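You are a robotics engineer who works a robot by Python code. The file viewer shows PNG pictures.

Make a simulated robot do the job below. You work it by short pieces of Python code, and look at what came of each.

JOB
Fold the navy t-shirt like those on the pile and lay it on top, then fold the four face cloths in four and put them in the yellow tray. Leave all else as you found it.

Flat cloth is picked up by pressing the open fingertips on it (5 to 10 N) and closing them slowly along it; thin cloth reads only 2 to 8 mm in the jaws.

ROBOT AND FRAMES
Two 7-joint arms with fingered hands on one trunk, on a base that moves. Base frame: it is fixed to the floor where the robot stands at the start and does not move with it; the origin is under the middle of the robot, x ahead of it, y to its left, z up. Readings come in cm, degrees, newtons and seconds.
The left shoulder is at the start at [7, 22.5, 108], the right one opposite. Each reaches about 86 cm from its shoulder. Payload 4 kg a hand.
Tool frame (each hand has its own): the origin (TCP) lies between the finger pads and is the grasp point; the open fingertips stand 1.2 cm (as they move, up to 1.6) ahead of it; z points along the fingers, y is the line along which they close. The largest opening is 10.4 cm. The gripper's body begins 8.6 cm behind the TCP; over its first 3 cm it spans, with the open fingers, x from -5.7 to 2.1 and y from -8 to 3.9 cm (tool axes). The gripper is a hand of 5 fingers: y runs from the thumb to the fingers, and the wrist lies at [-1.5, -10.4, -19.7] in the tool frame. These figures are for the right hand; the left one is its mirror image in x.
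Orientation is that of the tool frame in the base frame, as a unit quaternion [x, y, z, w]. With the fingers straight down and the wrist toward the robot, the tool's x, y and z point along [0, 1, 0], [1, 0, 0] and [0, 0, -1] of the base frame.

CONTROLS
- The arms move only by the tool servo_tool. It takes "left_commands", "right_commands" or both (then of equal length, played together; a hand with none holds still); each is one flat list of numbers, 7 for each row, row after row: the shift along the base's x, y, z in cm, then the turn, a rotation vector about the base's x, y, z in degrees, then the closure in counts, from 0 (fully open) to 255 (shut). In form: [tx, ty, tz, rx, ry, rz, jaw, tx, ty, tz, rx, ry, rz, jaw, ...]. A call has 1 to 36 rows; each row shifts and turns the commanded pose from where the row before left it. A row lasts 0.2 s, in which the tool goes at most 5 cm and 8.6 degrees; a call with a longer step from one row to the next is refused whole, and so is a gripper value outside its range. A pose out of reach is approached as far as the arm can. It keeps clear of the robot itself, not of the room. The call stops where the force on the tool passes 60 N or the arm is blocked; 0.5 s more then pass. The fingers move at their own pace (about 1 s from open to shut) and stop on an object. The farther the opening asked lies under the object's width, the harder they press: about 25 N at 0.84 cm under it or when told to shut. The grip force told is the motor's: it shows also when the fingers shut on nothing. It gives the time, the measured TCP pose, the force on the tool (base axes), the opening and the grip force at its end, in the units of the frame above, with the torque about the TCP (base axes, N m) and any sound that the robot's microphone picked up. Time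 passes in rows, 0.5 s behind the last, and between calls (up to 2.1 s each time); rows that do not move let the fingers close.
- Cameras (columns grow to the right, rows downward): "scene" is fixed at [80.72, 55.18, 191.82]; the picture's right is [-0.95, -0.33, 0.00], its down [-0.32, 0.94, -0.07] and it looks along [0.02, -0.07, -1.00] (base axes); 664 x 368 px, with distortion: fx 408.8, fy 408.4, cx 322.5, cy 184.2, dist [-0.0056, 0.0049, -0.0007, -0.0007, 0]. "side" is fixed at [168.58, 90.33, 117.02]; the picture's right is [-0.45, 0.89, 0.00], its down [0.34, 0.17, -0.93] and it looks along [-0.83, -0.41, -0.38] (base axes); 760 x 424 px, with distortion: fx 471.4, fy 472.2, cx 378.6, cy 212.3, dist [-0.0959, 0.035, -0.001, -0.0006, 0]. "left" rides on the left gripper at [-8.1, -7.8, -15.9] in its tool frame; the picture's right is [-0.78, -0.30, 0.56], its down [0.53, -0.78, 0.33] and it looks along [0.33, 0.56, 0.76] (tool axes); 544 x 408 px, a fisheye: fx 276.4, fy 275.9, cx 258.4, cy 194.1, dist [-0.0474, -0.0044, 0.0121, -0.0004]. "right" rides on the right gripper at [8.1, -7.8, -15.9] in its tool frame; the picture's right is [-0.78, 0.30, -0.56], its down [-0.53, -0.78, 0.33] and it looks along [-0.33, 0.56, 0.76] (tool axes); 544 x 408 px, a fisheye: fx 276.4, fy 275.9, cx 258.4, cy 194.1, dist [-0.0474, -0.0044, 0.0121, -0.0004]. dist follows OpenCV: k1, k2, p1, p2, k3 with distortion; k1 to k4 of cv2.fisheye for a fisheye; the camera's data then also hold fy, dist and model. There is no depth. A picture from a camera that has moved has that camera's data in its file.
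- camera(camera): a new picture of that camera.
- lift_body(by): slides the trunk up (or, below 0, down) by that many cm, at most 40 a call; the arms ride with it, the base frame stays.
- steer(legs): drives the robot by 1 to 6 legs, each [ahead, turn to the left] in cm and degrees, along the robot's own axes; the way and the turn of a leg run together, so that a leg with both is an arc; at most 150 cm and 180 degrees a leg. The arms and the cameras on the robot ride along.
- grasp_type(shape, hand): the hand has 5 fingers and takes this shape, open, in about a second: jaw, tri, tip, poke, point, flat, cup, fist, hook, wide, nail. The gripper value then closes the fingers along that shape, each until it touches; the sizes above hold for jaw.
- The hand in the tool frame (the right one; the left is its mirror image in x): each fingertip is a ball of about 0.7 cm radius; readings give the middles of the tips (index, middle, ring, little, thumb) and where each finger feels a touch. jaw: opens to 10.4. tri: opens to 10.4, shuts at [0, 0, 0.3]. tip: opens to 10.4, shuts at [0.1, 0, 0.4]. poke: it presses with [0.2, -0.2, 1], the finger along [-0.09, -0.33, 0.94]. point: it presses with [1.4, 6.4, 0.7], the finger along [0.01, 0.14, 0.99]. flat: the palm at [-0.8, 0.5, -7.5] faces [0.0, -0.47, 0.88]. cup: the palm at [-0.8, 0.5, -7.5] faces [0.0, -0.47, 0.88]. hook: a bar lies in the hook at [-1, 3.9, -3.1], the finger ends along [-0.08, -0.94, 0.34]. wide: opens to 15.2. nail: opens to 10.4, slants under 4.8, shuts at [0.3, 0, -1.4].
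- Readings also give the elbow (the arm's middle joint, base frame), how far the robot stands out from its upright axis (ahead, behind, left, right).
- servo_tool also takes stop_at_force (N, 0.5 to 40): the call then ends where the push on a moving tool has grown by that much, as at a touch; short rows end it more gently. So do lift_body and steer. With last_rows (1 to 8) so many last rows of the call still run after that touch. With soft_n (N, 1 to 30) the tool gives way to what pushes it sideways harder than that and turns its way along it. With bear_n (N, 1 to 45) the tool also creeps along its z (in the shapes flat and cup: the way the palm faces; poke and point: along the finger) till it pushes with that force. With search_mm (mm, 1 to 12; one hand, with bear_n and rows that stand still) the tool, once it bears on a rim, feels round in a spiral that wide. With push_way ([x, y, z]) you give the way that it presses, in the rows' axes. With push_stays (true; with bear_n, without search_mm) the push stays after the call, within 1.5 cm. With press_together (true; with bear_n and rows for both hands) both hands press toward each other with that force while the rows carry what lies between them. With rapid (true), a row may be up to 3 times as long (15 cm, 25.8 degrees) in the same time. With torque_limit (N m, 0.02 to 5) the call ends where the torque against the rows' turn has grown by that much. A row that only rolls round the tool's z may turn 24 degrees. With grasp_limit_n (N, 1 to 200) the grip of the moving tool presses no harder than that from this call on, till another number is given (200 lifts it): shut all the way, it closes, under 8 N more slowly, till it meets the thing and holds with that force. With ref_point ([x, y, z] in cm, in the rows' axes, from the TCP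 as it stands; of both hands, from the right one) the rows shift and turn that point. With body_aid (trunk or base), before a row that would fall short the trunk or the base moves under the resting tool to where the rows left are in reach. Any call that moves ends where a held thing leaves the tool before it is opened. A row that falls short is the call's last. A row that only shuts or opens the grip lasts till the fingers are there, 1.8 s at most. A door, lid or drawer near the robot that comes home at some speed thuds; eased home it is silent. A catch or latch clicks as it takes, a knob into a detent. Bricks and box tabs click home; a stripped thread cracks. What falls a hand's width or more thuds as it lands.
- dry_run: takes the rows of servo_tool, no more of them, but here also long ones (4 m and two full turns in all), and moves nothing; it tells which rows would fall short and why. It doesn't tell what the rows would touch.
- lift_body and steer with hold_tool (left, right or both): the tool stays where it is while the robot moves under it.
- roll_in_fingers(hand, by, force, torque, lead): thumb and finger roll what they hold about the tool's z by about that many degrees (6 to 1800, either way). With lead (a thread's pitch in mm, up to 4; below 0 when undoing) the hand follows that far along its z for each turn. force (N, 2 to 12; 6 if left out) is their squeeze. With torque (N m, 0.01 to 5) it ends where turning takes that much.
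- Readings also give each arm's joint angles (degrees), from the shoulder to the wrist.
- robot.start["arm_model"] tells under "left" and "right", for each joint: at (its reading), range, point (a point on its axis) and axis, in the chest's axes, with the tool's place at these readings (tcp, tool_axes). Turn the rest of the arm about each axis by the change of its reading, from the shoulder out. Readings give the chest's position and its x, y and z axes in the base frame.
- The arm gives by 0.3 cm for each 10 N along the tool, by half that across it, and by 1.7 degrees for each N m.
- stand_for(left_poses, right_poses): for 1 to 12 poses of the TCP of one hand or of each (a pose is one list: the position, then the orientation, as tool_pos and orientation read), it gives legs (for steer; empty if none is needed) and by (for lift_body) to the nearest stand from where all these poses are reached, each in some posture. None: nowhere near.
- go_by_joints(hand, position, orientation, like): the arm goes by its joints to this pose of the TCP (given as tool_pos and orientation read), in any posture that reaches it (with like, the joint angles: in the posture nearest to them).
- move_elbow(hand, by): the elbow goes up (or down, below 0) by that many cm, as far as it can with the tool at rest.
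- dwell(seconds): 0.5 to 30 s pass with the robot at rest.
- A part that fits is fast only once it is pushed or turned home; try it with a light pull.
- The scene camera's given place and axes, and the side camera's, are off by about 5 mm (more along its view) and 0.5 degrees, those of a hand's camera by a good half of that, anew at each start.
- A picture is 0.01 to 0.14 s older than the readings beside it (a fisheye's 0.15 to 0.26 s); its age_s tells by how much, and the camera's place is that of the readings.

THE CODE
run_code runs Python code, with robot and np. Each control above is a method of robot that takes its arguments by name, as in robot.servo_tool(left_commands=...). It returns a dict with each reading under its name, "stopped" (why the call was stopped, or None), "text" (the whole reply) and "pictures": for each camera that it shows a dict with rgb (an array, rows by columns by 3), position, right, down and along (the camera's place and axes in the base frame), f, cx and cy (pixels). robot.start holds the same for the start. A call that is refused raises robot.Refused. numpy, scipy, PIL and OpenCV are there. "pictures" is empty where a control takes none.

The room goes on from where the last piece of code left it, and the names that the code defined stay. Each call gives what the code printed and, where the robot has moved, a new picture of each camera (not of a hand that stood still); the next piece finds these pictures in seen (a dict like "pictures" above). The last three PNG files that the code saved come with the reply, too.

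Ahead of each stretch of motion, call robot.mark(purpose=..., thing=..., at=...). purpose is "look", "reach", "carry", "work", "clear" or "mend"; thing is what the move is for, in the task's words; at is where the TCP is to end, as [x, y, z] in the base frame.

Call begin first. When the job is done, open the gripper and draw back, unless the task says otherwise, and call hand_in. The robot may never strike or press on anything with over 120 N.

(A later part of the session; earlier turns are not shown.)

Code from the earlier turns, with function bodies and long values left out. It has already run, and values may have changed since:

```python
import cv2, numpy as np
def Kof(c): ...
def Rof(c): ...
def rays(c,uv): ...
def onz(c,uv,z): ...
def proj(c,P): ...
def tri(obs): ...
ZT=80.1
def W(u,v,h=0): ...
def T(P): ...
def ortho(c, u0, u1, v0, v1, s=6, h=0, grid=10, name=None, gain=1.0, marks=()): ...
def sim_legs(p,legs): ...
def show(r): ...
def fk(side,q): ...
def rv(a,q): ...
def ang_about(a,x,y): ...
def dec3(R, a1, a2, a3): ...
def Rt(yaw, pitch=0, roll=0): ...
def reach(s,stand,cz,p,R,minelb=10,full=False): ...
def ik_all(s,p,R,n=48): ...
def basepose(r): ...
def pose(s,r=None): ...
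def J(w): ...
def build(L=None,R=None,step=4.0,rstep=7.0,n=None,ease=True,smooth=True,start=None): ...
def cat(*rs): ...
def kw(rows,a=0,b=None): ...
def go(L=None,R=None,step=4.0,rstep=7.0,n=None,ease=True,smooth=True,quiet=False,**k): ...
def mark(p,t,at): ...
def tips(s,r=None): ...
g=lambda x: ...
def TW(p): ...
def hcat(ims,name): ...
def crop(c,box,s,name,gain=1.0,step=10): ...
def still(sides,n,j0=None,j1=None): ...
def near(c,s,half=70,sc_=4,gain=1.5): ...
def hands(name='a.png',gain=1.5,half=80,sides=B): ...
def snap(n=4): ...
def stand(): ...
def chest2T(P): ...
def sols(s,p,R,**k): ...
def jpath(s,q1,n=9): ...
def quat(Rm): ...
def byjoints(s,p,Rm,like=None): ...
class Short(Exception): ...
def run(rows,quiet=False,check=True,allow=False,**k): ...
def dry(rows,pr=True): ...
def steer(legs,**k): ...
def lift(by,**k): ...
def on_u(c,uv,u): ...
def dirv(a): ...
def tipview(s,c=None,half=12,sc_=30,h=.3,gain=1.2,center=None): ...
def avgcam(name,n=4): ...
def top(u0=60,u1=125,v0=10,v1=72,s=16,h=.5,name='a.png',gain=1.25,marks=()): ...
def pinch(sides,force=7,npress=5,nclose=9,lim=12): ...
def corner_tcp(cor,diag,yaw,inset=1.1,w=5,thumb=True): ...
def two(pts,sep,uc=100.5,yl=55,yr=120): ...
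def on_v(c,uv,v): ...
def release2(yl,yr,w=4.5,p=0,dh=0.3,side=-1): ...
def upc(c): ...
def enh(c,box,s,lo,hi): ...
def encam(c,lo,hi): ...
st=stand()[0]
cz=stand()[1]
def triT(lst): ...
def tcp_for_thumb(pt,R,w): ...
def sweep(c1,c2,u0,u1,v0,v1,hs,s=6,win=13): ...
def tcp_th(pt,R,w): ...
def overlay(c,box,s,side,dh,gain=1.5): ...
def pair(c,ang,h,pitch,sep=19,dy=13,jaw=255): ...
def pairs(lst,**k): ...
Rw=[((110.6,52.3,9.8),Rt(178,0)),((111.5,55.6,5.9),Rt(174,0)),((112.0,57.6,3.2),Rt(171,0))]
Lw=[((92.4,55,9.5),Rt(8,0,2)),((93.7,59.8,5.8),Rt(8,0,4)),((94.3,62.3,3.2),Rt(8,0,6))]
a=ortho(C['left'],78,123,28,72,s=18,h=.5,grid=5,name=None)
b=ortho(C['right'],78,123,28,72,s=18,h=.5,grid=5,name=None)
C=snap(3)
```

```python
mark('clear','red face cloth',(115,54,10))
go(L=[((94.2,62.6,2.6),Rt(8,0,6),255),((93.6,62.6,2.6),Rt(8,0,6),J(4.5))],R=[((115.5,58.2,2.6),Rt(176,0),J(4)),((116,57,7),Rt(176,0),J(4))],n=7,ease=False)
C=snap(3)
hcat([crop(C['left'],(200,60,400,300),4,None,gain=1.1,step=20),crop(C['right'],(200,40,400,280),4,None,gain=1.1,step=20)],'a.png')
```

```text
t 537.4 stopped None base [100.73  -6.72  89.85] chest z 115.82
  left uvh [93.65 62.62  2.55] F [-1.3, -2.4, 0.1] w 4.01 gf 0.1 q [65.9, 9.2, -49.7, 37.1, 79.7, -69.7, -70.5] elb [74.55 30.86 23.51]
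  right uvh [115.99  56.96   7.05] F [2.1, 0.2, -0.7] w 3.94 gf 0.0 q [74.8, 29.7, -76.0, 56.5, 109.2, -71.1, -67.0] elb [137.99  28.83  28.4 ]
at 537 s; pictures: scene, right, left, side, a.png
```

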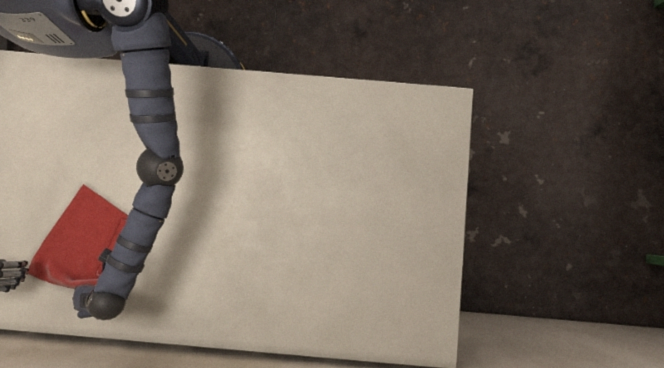

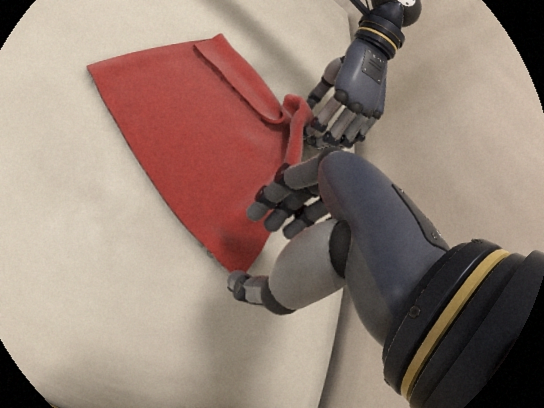

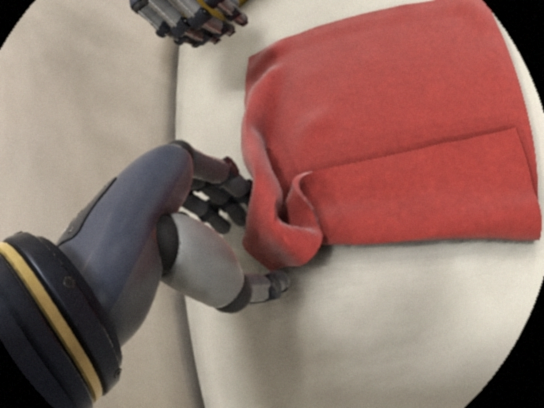

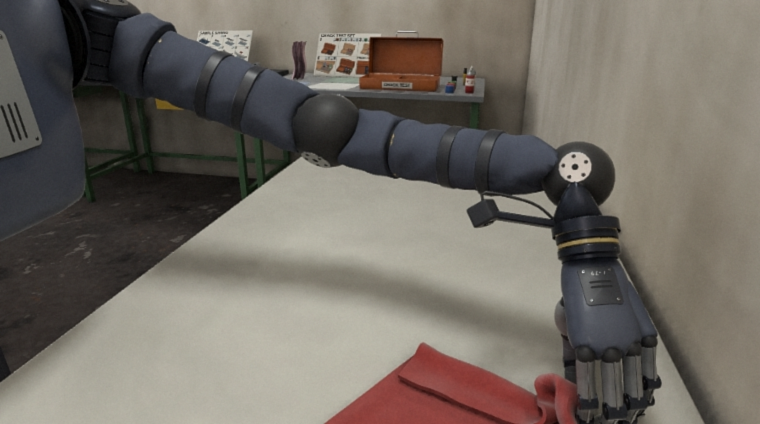

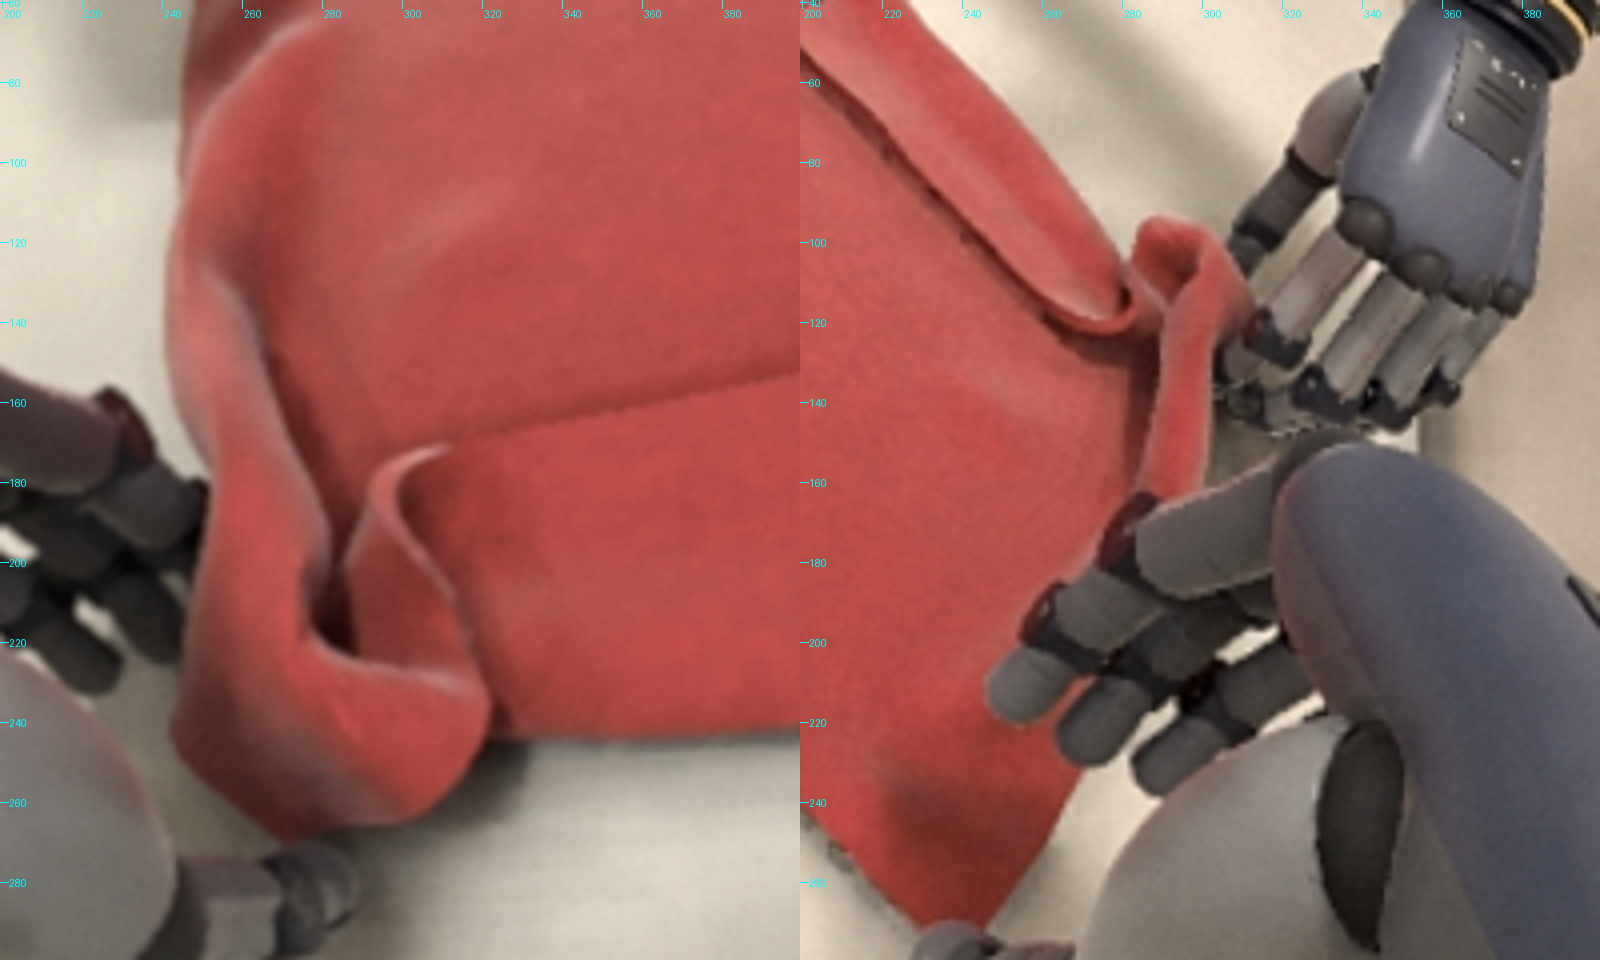

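```python
C=snap(6)
hcat([crop(C['left'],(210,150,340,290),5,None,gain=1.2,step=10),crop(C['right'],(250,75,350,165),6,None,gain=1.2,step=10),crop(C['side'],(510,354,600,424),7,None,gain=1.4,step=10)],'a.png')
print(tips('left'))
for nm,l,r_ in [('LT?',(243,242),(313,117)),('rim',(321,232),(284,97)),('curl',(292,182),(280,120))]:
    print(nm,triT([(C['left'],l),(C['right'],r_)]))
for h in [.5,1,2,3,4]: print(h,T(onz(C['left'],[(243,242)],ZT+h)).round(1), proj(C['right'],onz(C['left'],[(243,242)],ZT+h)).round(0), proj(C['side'],onz(C['left'],[(243,242)],ZT+h)).round(0))
```

```text
[[96.58 62.52  2.06]
 [96.41 64.16  2.24]
 [96.2  65.75  2.9 ]
 [96.18 67.06  4.26]
 [90.64 62.17  2.32]]
LT? (array([93.66, 62.96,  3.64]), [0.36, 0.36])
rim (array([92.55, 58.19,  2.32]), [0.04, 0.04])
curl (array([96.88, 58.95,  2.13]), [0.28, 0.28])
0.5 [[95.2 66.   0.5]] [[315. 148.]] [[617. 431.]]
1 [[95.  65.6  1. ]] [[315. 143.]] [[614. 424.]]
2 [[94.5 64.8  2. ]] [[316. 135.]] [[606. 412.]]
3 [[94. 64.  3.]] [[317. 126.]] [[599. 400.]]
4 [[93.6 63.1  4. ]] [[318. 116.]] [[591. 388.]]
at 537 s; pictures: a.png
```

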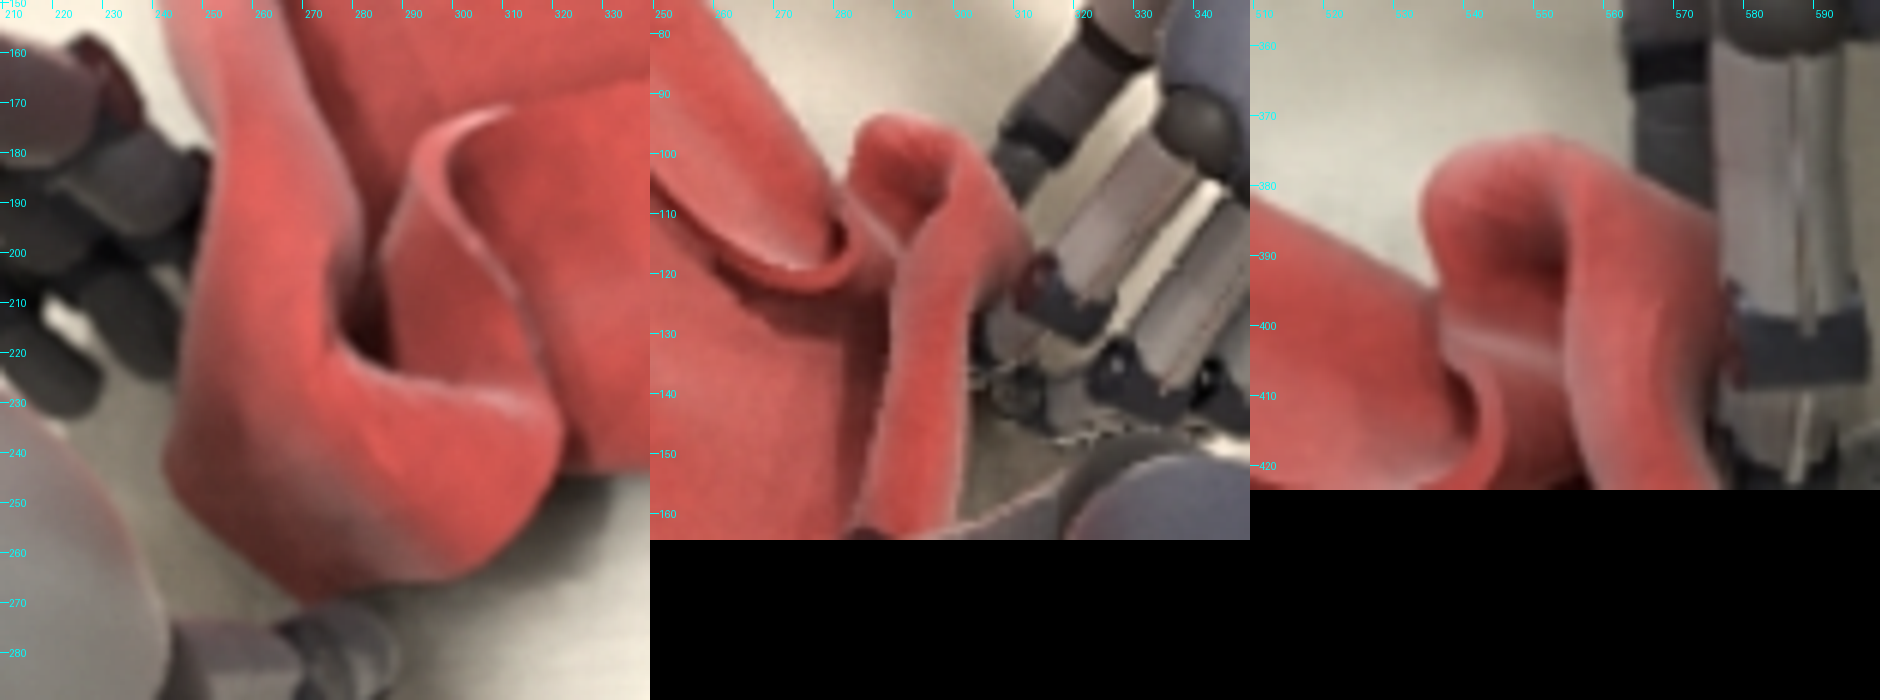

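```python
for nm,l,r_,s_ in [('rimtop',(278,228),(297,101),(554,378)),('rimleft',(312,232),(286,97),(536,378)),('edgebend',(243,242),(313,117),(578,388))]:
    print(nm,triT([(C['left'],l),(C['right'],r_),(C['side'],s_)]))
for h in [.5,1,2,3]: print(h,T(onz(C['left'],[(272,269)],ZT+h)).round(1))
for yaw in [75,90,105,120,135,150]:
    print(yaw,[reach('left',st,cz,p,Rt(yaw,pt,rl)) for p in [(93.5,61.5,3),(86,64,3),(80,63,2.5),(76,59,2.5)] for pt,rl in [(0,0),(5,5)]])
for ang in [-30,-20,-10,0,10]:
    for cen in [(99,54),(91,51)]:
        a,b=pair(cen,ang,1.8,2.5); print(ang,cen,reach('left',st,cz,a[0],a[1]),reach('right',st,cz,b[0],b[1]))
```

```text
rimtop (array([93.26, 59.71,  4.06]), [0.39, 0.47, 0.28])
rimleft (array([92.52, 58.26,  3.  ]), [0.23, 0.43, 0.43])
edgebend (array([93.62, 62.52,  3.8 ]), [0.62, 0.36, 0.59])
0.5 [[92.1 63.7  0.5]]
1 [[91.9 63.4  1. ]]
2 [[91.6 62.7  2. ]]
3 [[91.3 62.   3. ]]
75 [46, 46, 52, 53, 59, 61, 63, 58]
90 [43, 42, 50, 49, 57, 58, 60, 56]
105 [39, 37, 46, 45, 53, 50, 53, 48]
120 [34, 31, 42, 39, 46, 44, 46, 40]
135 [28, 24, 36, 32, 40, 37, 39, 34]
150 [21, 14, 29, 23, 35, 32, 35, 29]
-30 (99, 54) 55 35
-30 (91, 51) 61 30
-20 (99, 54) 58 41
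-20 (91, 51) 53 36
-10 (99, 54) 54 47
-10 (91, 51) 46 42
0 (99, 54) 49 51
0 (91, 51) 40 44
10 (99, 54) 45 54
10 (91, 51) 36 45
at 537 s; pictures: none, as the robot has not moved
```

```python
mark('reach','red face cloth',(93.2,61.5,7))
go(L=[((93.5,62.6,6.3),Rt(12,0,5),J(4.5)),((93.3,62,7.5),Rt(60,0,3),J(4)),((93.0,61.6,7),Rt(118,0,0),J(3.4))],
   R=[((114,54,7.5),Rt(173,0,-1),J(3)),((108,46,6),Rt(162,0,-5),J(1)),((103.6,41,4),Rt(150,0,-8),255)])
C=snap(4)
hcat([crop(C['left'],(200,130,380,310),4,None,gain=1.1,step=10),crop(C['side'],(500,334,620,424),7,None,gain=1.4,step=10)],'a.png')
print(tips('left'))
```

```text
t 541.5 stopped None base [100.71  -6.71  89.85] chest z 115.86
  left uvh [92.92 61.63  7.05] F [0.8, -0.4, -0.5] w 3.19 gf 0.1 q [61.2, 8.1, -55.9, 68.3, 16.1, -91.7, 70.0] elb [75.3  29.74 20.9 ]
  right uvh [103.59  41.1    3.96] F [3.7, -0.1, -0.1] w 0.0 gf 12.1 q [68.4, 37.3, -87.2, 113.9, 50.2, -54.5, 20.4] elb [141.74  25.72  25.7 ]
[[92.32 64.    6.61]
 [90.81 63.22  6.67]
 [89.38 62.53  7.05]
 [87.89 61.98  8.29]
 [94.08 59.43  6.69]]
at 541 s; pictures: scene, right, left, side, a.png
```

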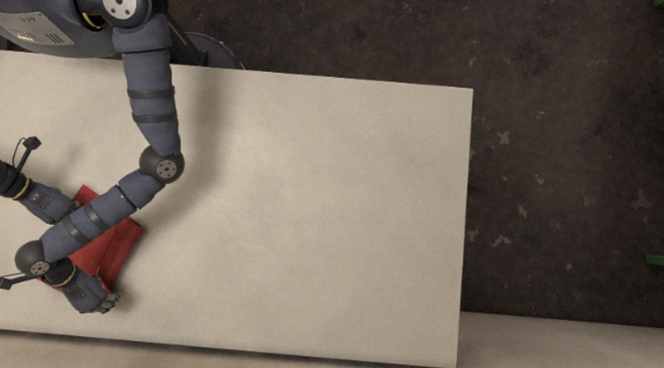

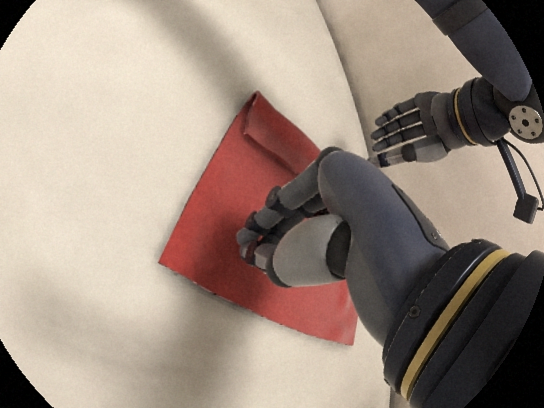

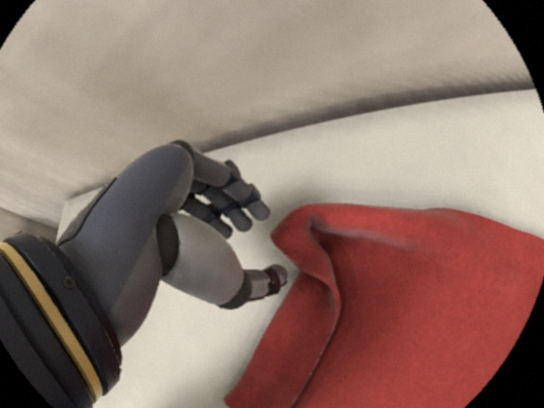

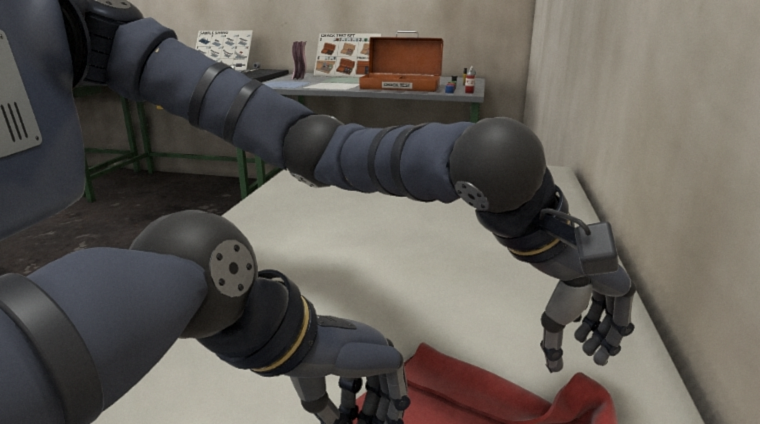

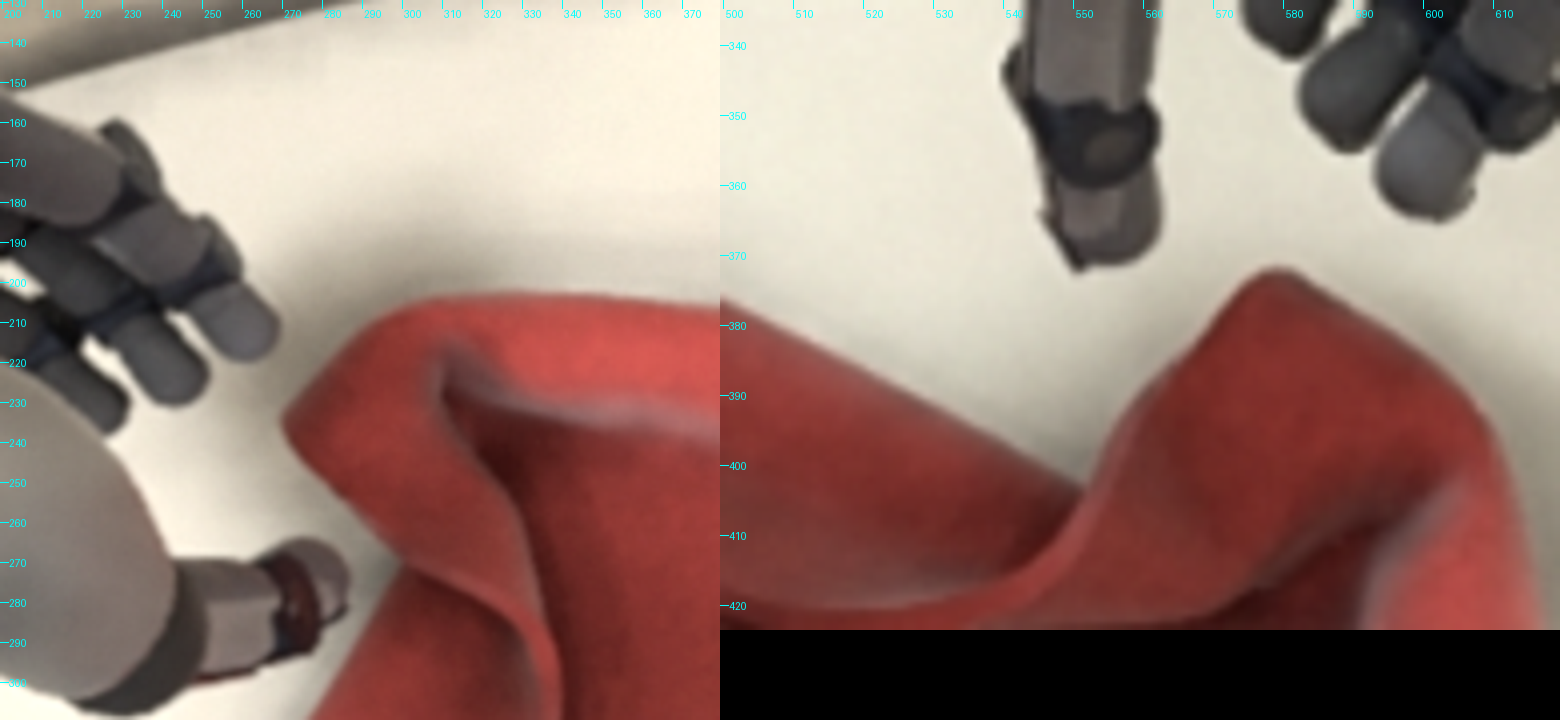

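```python
print('tip',triT([(C['left'],(270,235)),(C['side'],(579,372))]))
print('valley',triT([(C['left'],(311,226)),(C['side'],(604,403))]))
print('top edge',triT([(C['left'],(300,207)),(C['side'],(608,392))]))
print('left edge',triT([(C['left'],(300,270)),(C['side'],(556,395))]))
print('wing curl',triT([(C['left'],(330,287)),(C['side'],(542,417))]))
a=ortho(C['scene'],80,120,30,72,s=20,h=1,grid=5,name=None,gain=1.4); b=ortho(C['left'],80,120,30,72,s=20,h=1,grid=5,name=None)
hcat([a,b],'a.png')
```

```text
tip (array([91.74, 62.53,  4.24]), [0.29, 0.29])
valley (array([95.27, 63.79,  3.82]), [0.28, 0.28])
top edge (array([94.54, 64.66,  4.59]), [0.22, 0.22])
left edge (array([94.1 , 59.99,  2.96]), [0.12, 0.12])
wing curl (array([96.43, 58.64,  2.08]), [0.19, 0.19])
at 541 s; pictures: a.png
```

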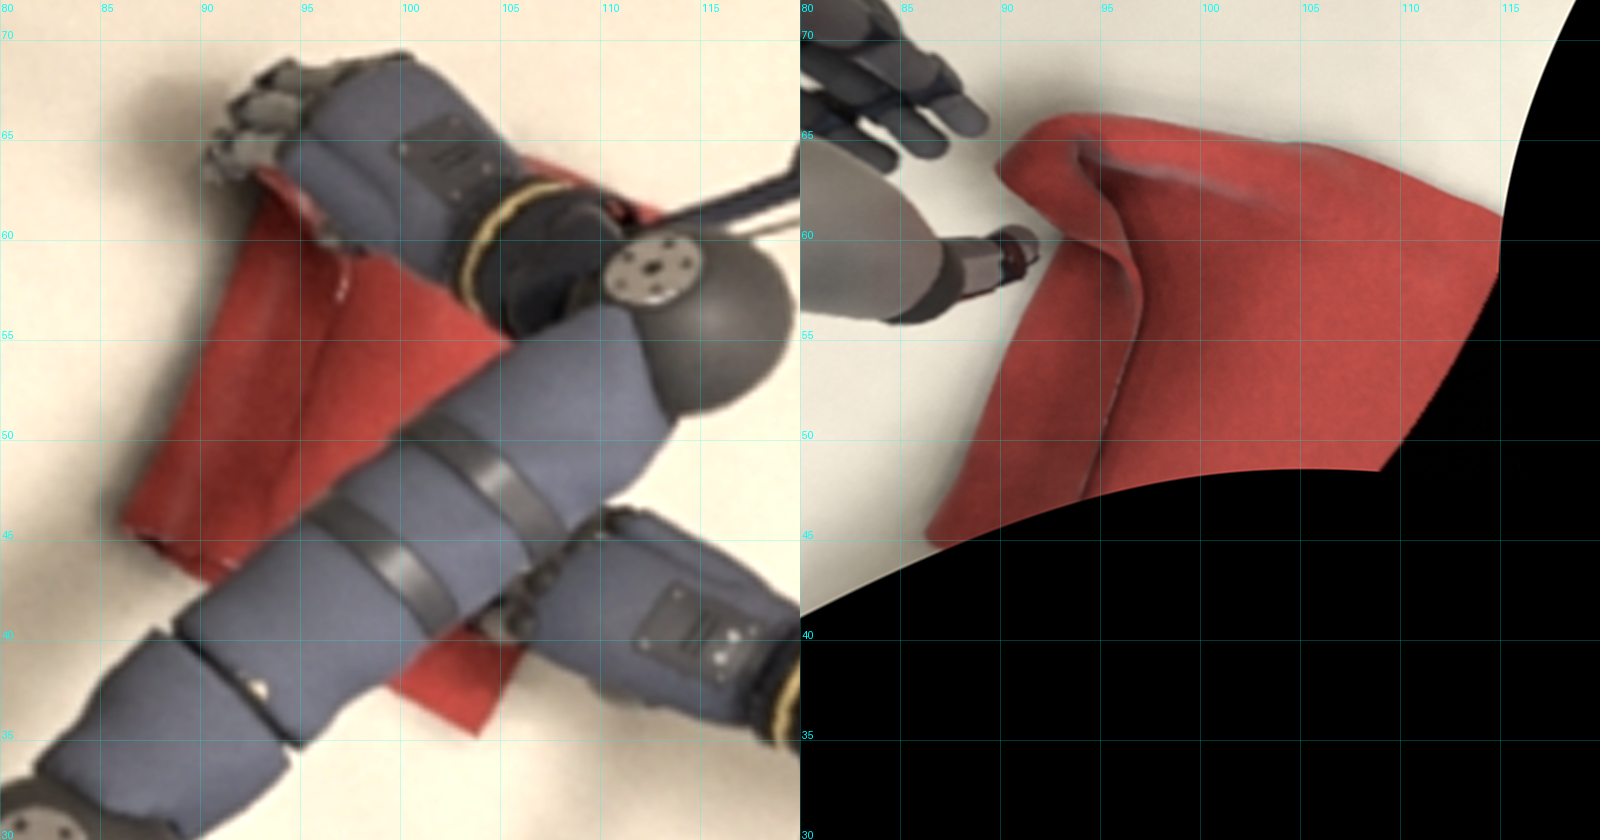

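```python
mark('reach','red face cloth',(93.7,62.8,3.5))
go(L=[((93.6,62.8,5.6),Rt(118,0),J(4)),((93.7,62.8,3.5),Rt(118,0),J(4))],R=[((103.5,41.2,2.8),Rt(150,0,-8),255),((103.5,41.2,1.9),Rt(150,0,-8),255)],step=1.5,quiet=True)
r=run(cat(still(['left'],5,None,255),still(['left'],2,255,255)),grasp_limit_n=12)
C=snap(3)
hcat([crop(C['left'],(180,150,380,330),4,None,gain=1.1,step=10),crop(C['side'],(520,334,640,424),7,None,gain=1.4,step=10)],'a.png')
```

```text
t 545.0 stopped None base [100.73  -6.72  89.85] chest z 115.86
  left uvh [93.74 62.8   3.53] F [2.5, -0.5, -0.9] w 1.61 gf 12.2 q [60.1, 5.1, -56.8, 60.7, 14.3, -85.5, 70.4] elb [76.99 29.51 20.3 ]
  right uvh [103.53  41.14   1.87] F [2.2, 0.2, -0.3] w 0.0 gf 12.3 q [66.0, 36.7, -88.0, 112.3, 47.3, -53.0, 20.9] elb [141.37  25.5   24.6 ]
at 545 s; pictures: scene, right, left, side, a.png
```

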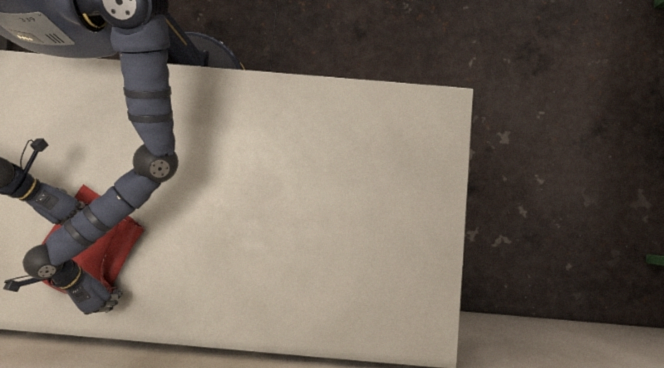

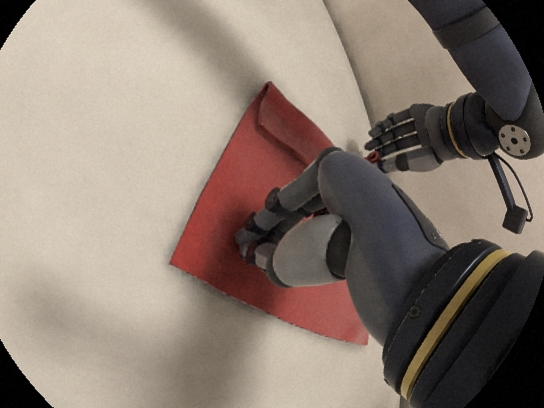

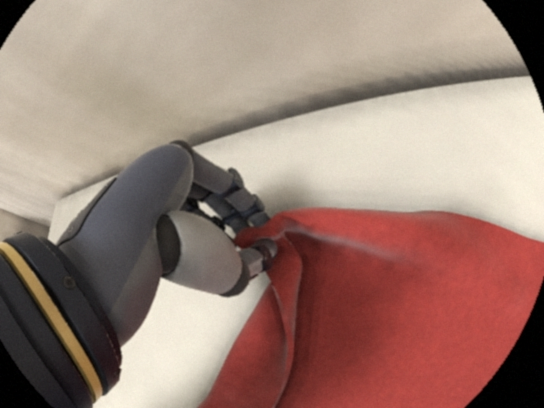

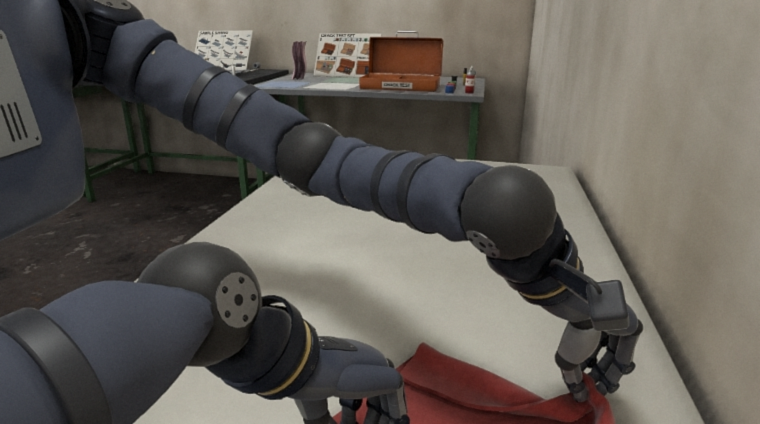

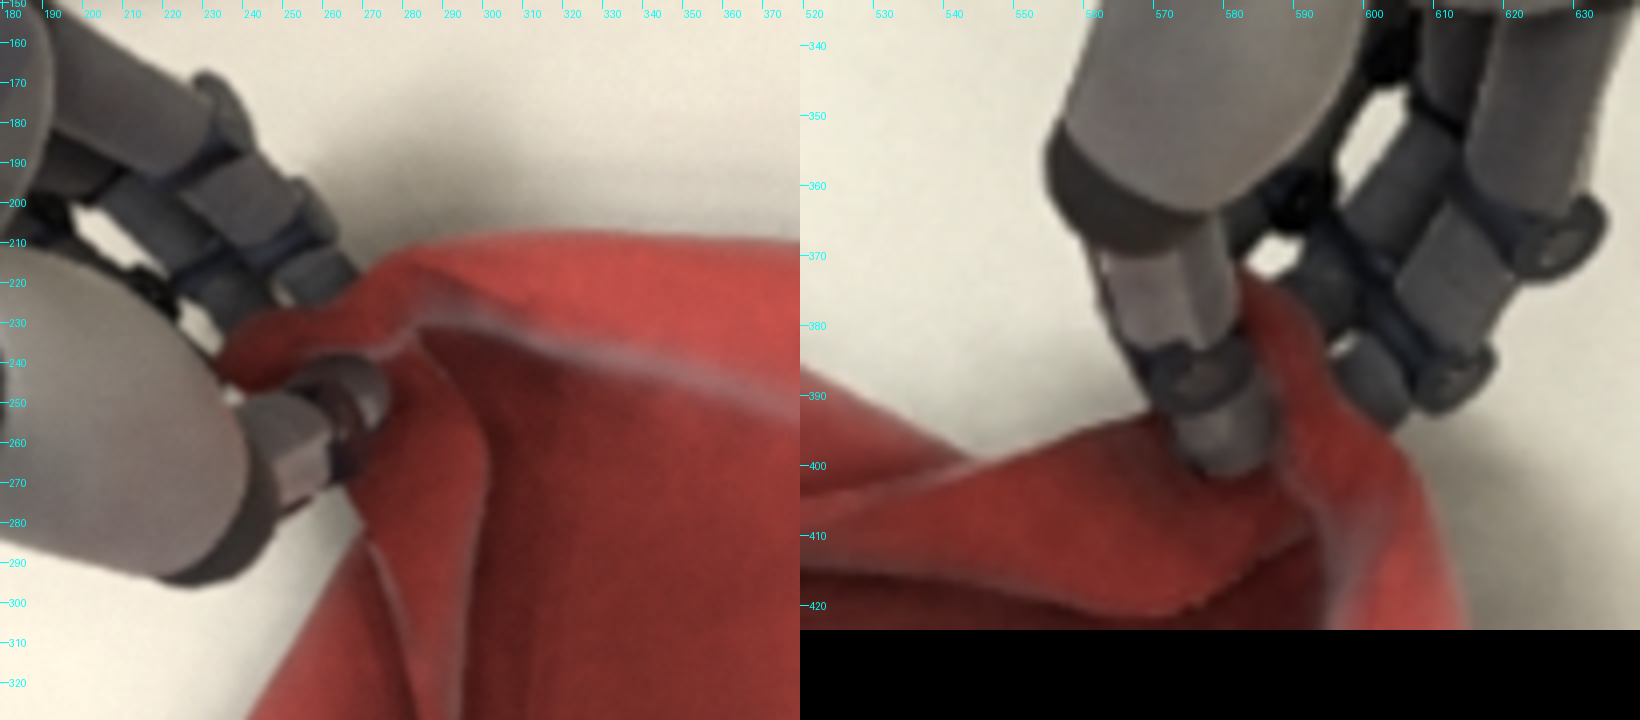

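```python
mark('work','red face cloth',(84,63.6,3.2))
r=run(still(['right'],5,255,255),bear_n=4,push_stays=True)
go(L=[((91.5,64.2,5.5),Rt(120,0)),((87.5,65,5.8),Rt(124,0)),((84.2,63.7,4.0),Rt(128,0))],step=1.6)
C=snap(3)
print(tips('right'))
a=ortho(C['scene'],72,120,28,72,s=18,h=1,grid=5,name=None,gain=1.4); b=ortho(C['left'],72,120,28,72,s=18,h=1,grid=5,name=None)
hcat([a,b],'a.png')
```

```text
t 546.4 stopped None base [100.72  -6.74  89.85] chest z 115.86
  left uvh [93.74 62.78  3.44] F [1.0, 0.1, 1.1] w 1.32 gf 12.1 q [60.0, 5.1, -56.8, 60.6, 14.2, -85.4, 70.4] elb [77.09 29.49 20.2 ]
  right uvh [103.5   41.22   1.37] F [2.6, -1.0, 4.5] w 0.0 gf 12.3 q [65.4, 36.5, -88.1, 111.7, 46.8, -52.3, 20.7] elb [141.35  25.4   24.3 ]
t 548.6 stopped None base [100.73  -6.78  89.85] chest z 115.94
  left uvh [84.18 63.6   4.04] F [1.9, 0.3, -2.2] w 1.18 gf 12.0 q [59.4, 13.4, -53.3, 63.1, 14.9, -88.1, 73.1] elb [72.19 28.87 20.4 ]
  right uvh [103.51  41.24   1.36] F [0.2, 0.2, 4.7] w 0.0 gf 11.4 q [65.2, 36.6, -88.1, 111.6, 46.6, -52.0, 20.6] elb [141.33  25.3   24.3 ]
[[102.93  40.89   0.82]
 [103.74  42.29   1.2 ]
 [104.89  43.67   1.78]
 [105.37  44.82   3.13]
 [103.85  41.26   1.22]]
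at 549 s; pictures: scene, right, left, side, a.png
```

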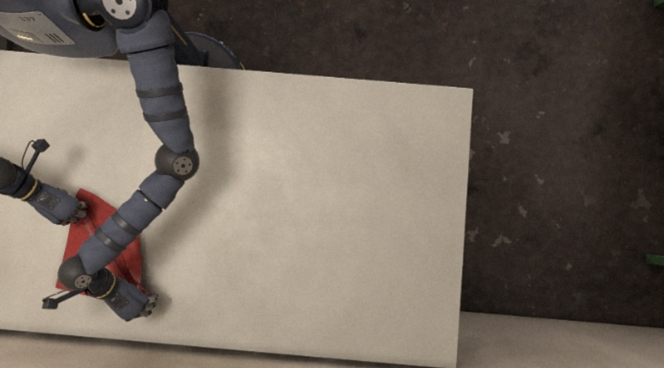

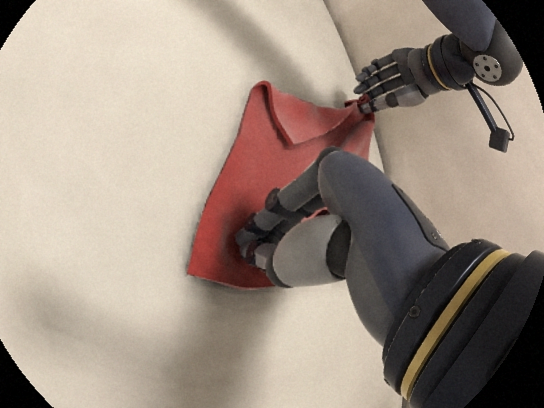

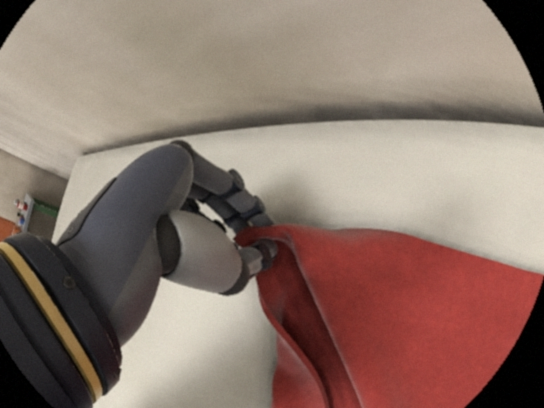

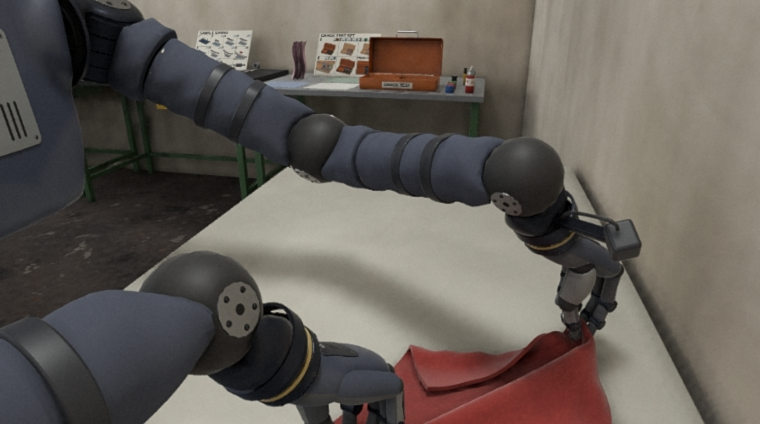

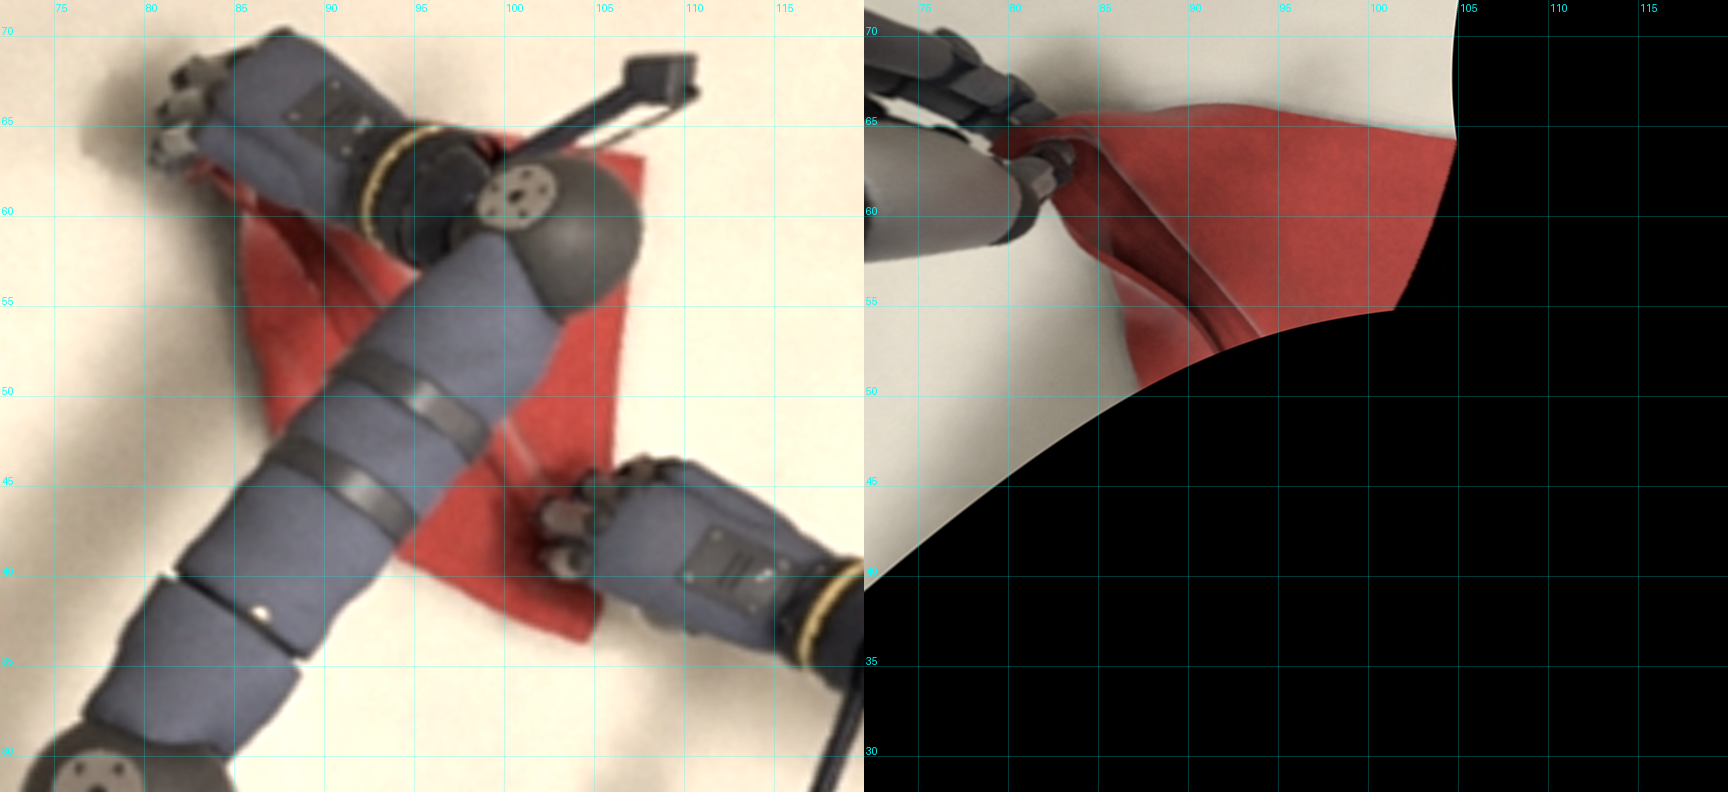

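```python
hcat([crop(C['right'],(225,70,395,200),5,None,gain=1.2,step=10),crop(C['side'],(390,310,620,424),4,None,gain=1.4,step=10)],'a.png')
print('LB',triT([(C['right'],(291,147)),(C['side'],(431,391))]))
print('fold end',triT([(C['right'],(262,82)),(C['side'],(412,346))]))
print('edge mid',triT([(C['right'],(340,124)),(C['side'],(510,365))]))
b=ortho(C['right'],72,120,28,72,s=18,h=1,grid=5,name=None); a=ortho(C['side'],72,120,28,72,s=18,h=1,grid=5,name=None)
hcat([a,b],'b.png')
```

```text
LB (array([94.01, 47.47,  1.06]), [0.11, 0.11])
fold end (array([87.46, 44.44,  1.27]), [0.2, 0.2])
edge mid (array([89.59, 55.58,  2.59]), [0.19, 0.19])
at 549 s; pictures: a.png, b.png
```

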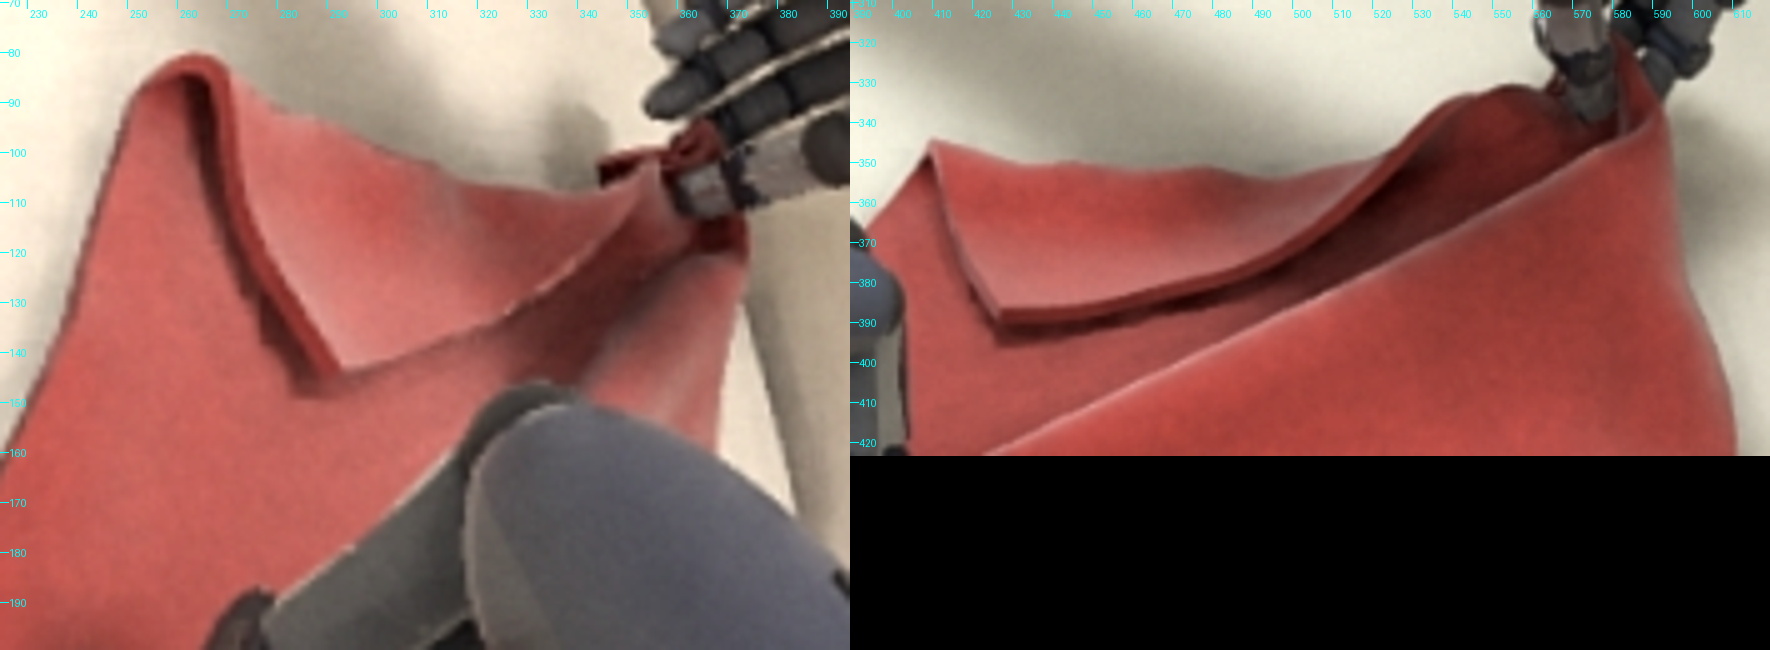

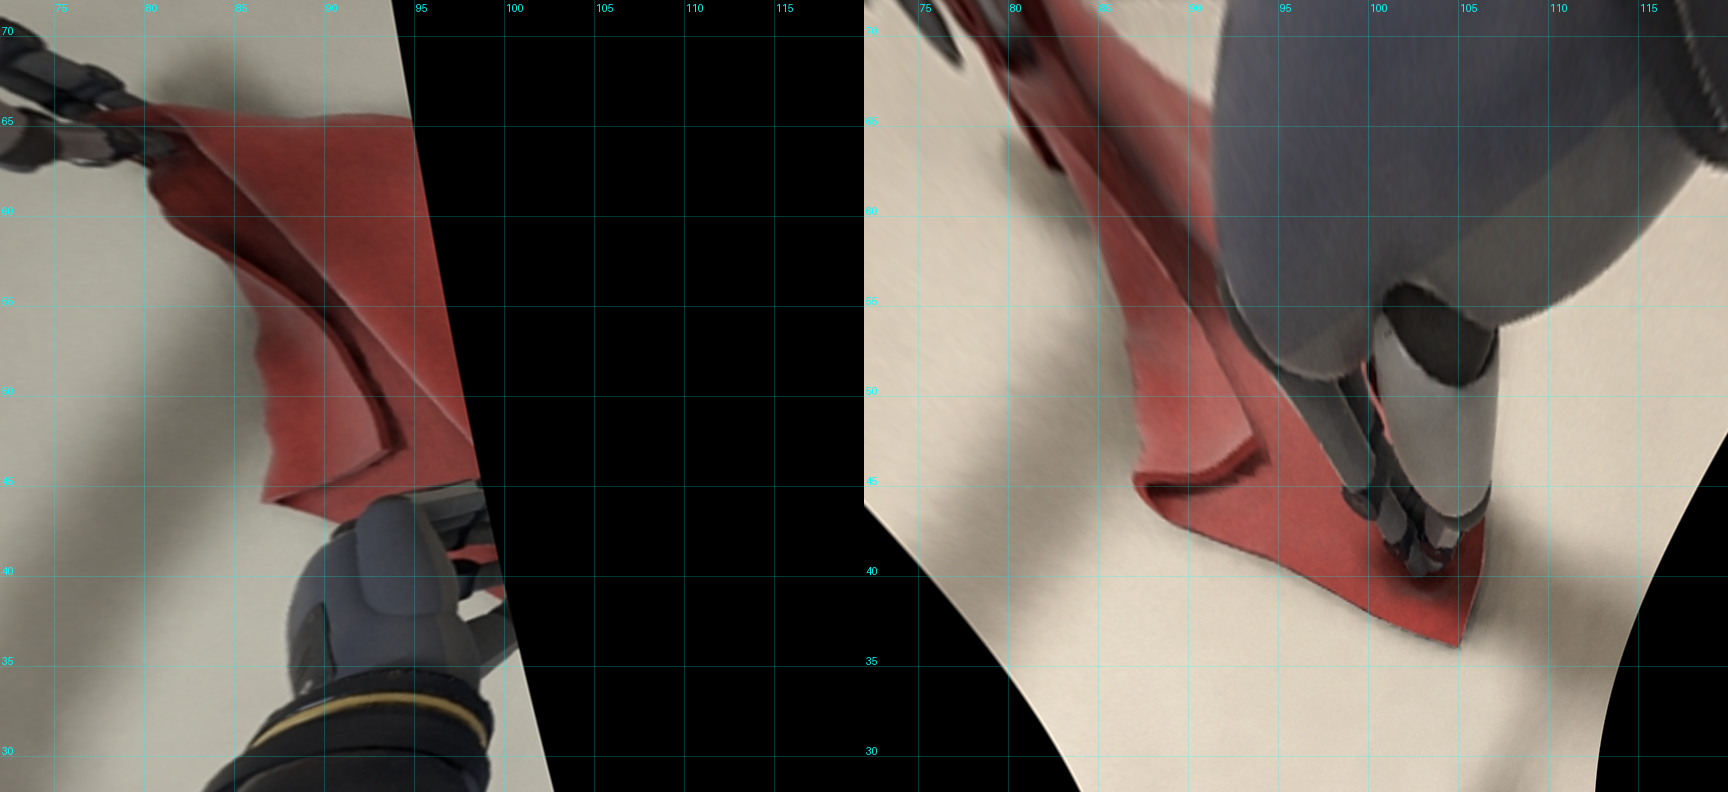

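```python
mark('work','red face cloth',(82.6,65.4,2.8))
p0=np.array([84.2,63.5,2.5])
th=p0-Rt(128,0)[:,1]*(1.2/2+.8)+Rt(128,0)[:,2]*.25
p1=tcp_for_thumb(th,Rt(126,10),5.5); print(th,p1)
go(L=[(p0,Rt(128,0),255),(p1,Rt(126,10),J(5.5))],n=9,ease=False)
C=snap(3); print(tips('left'))
hcat([crop(C['left'],(180,150,420,400),3,None,gain=1.2,step=10),crop(C['side'],(390,300,640,424),4,None,gain=1.4,step=10)],'a.png')
crop(C['right'],(225,70,395,200),5,'b.png',gain=1.2,step=10)
```

```text
[85.06 62.4   2.25] [83.03 65.19  3.11]
t 551.0 stopped None base [100.73  -6.77  89.85] chest z 115.92
  left uvh [83.12 65.23  3.14] F [0.9, 0.0, -1.7] w 5.3 gf 0.0 q [58.1, 15.1, -58.8, 64.7, 7.5, -82.2, 76.9] elb [71.34 28.37 19.7 ]
  right uvh [103.52  41.24   1.37] F [0.8, -1.6, 3.1] w 0.0 gf 11.8 q [65.3, 36.6, -88.1, 111.6, 46.8, -52.1, 20.6] elb [141.33  25.3   24.3 ]
[[81.61 68.45  3.32]
 [80.27 67.31  3.37]
 [78.89 66.48  3.81]
 [77.59 65.53  5.01]
 [85.14 62.54  2.28]]
at 551 s; pictures: scene, left, side, a.png, b.png
```

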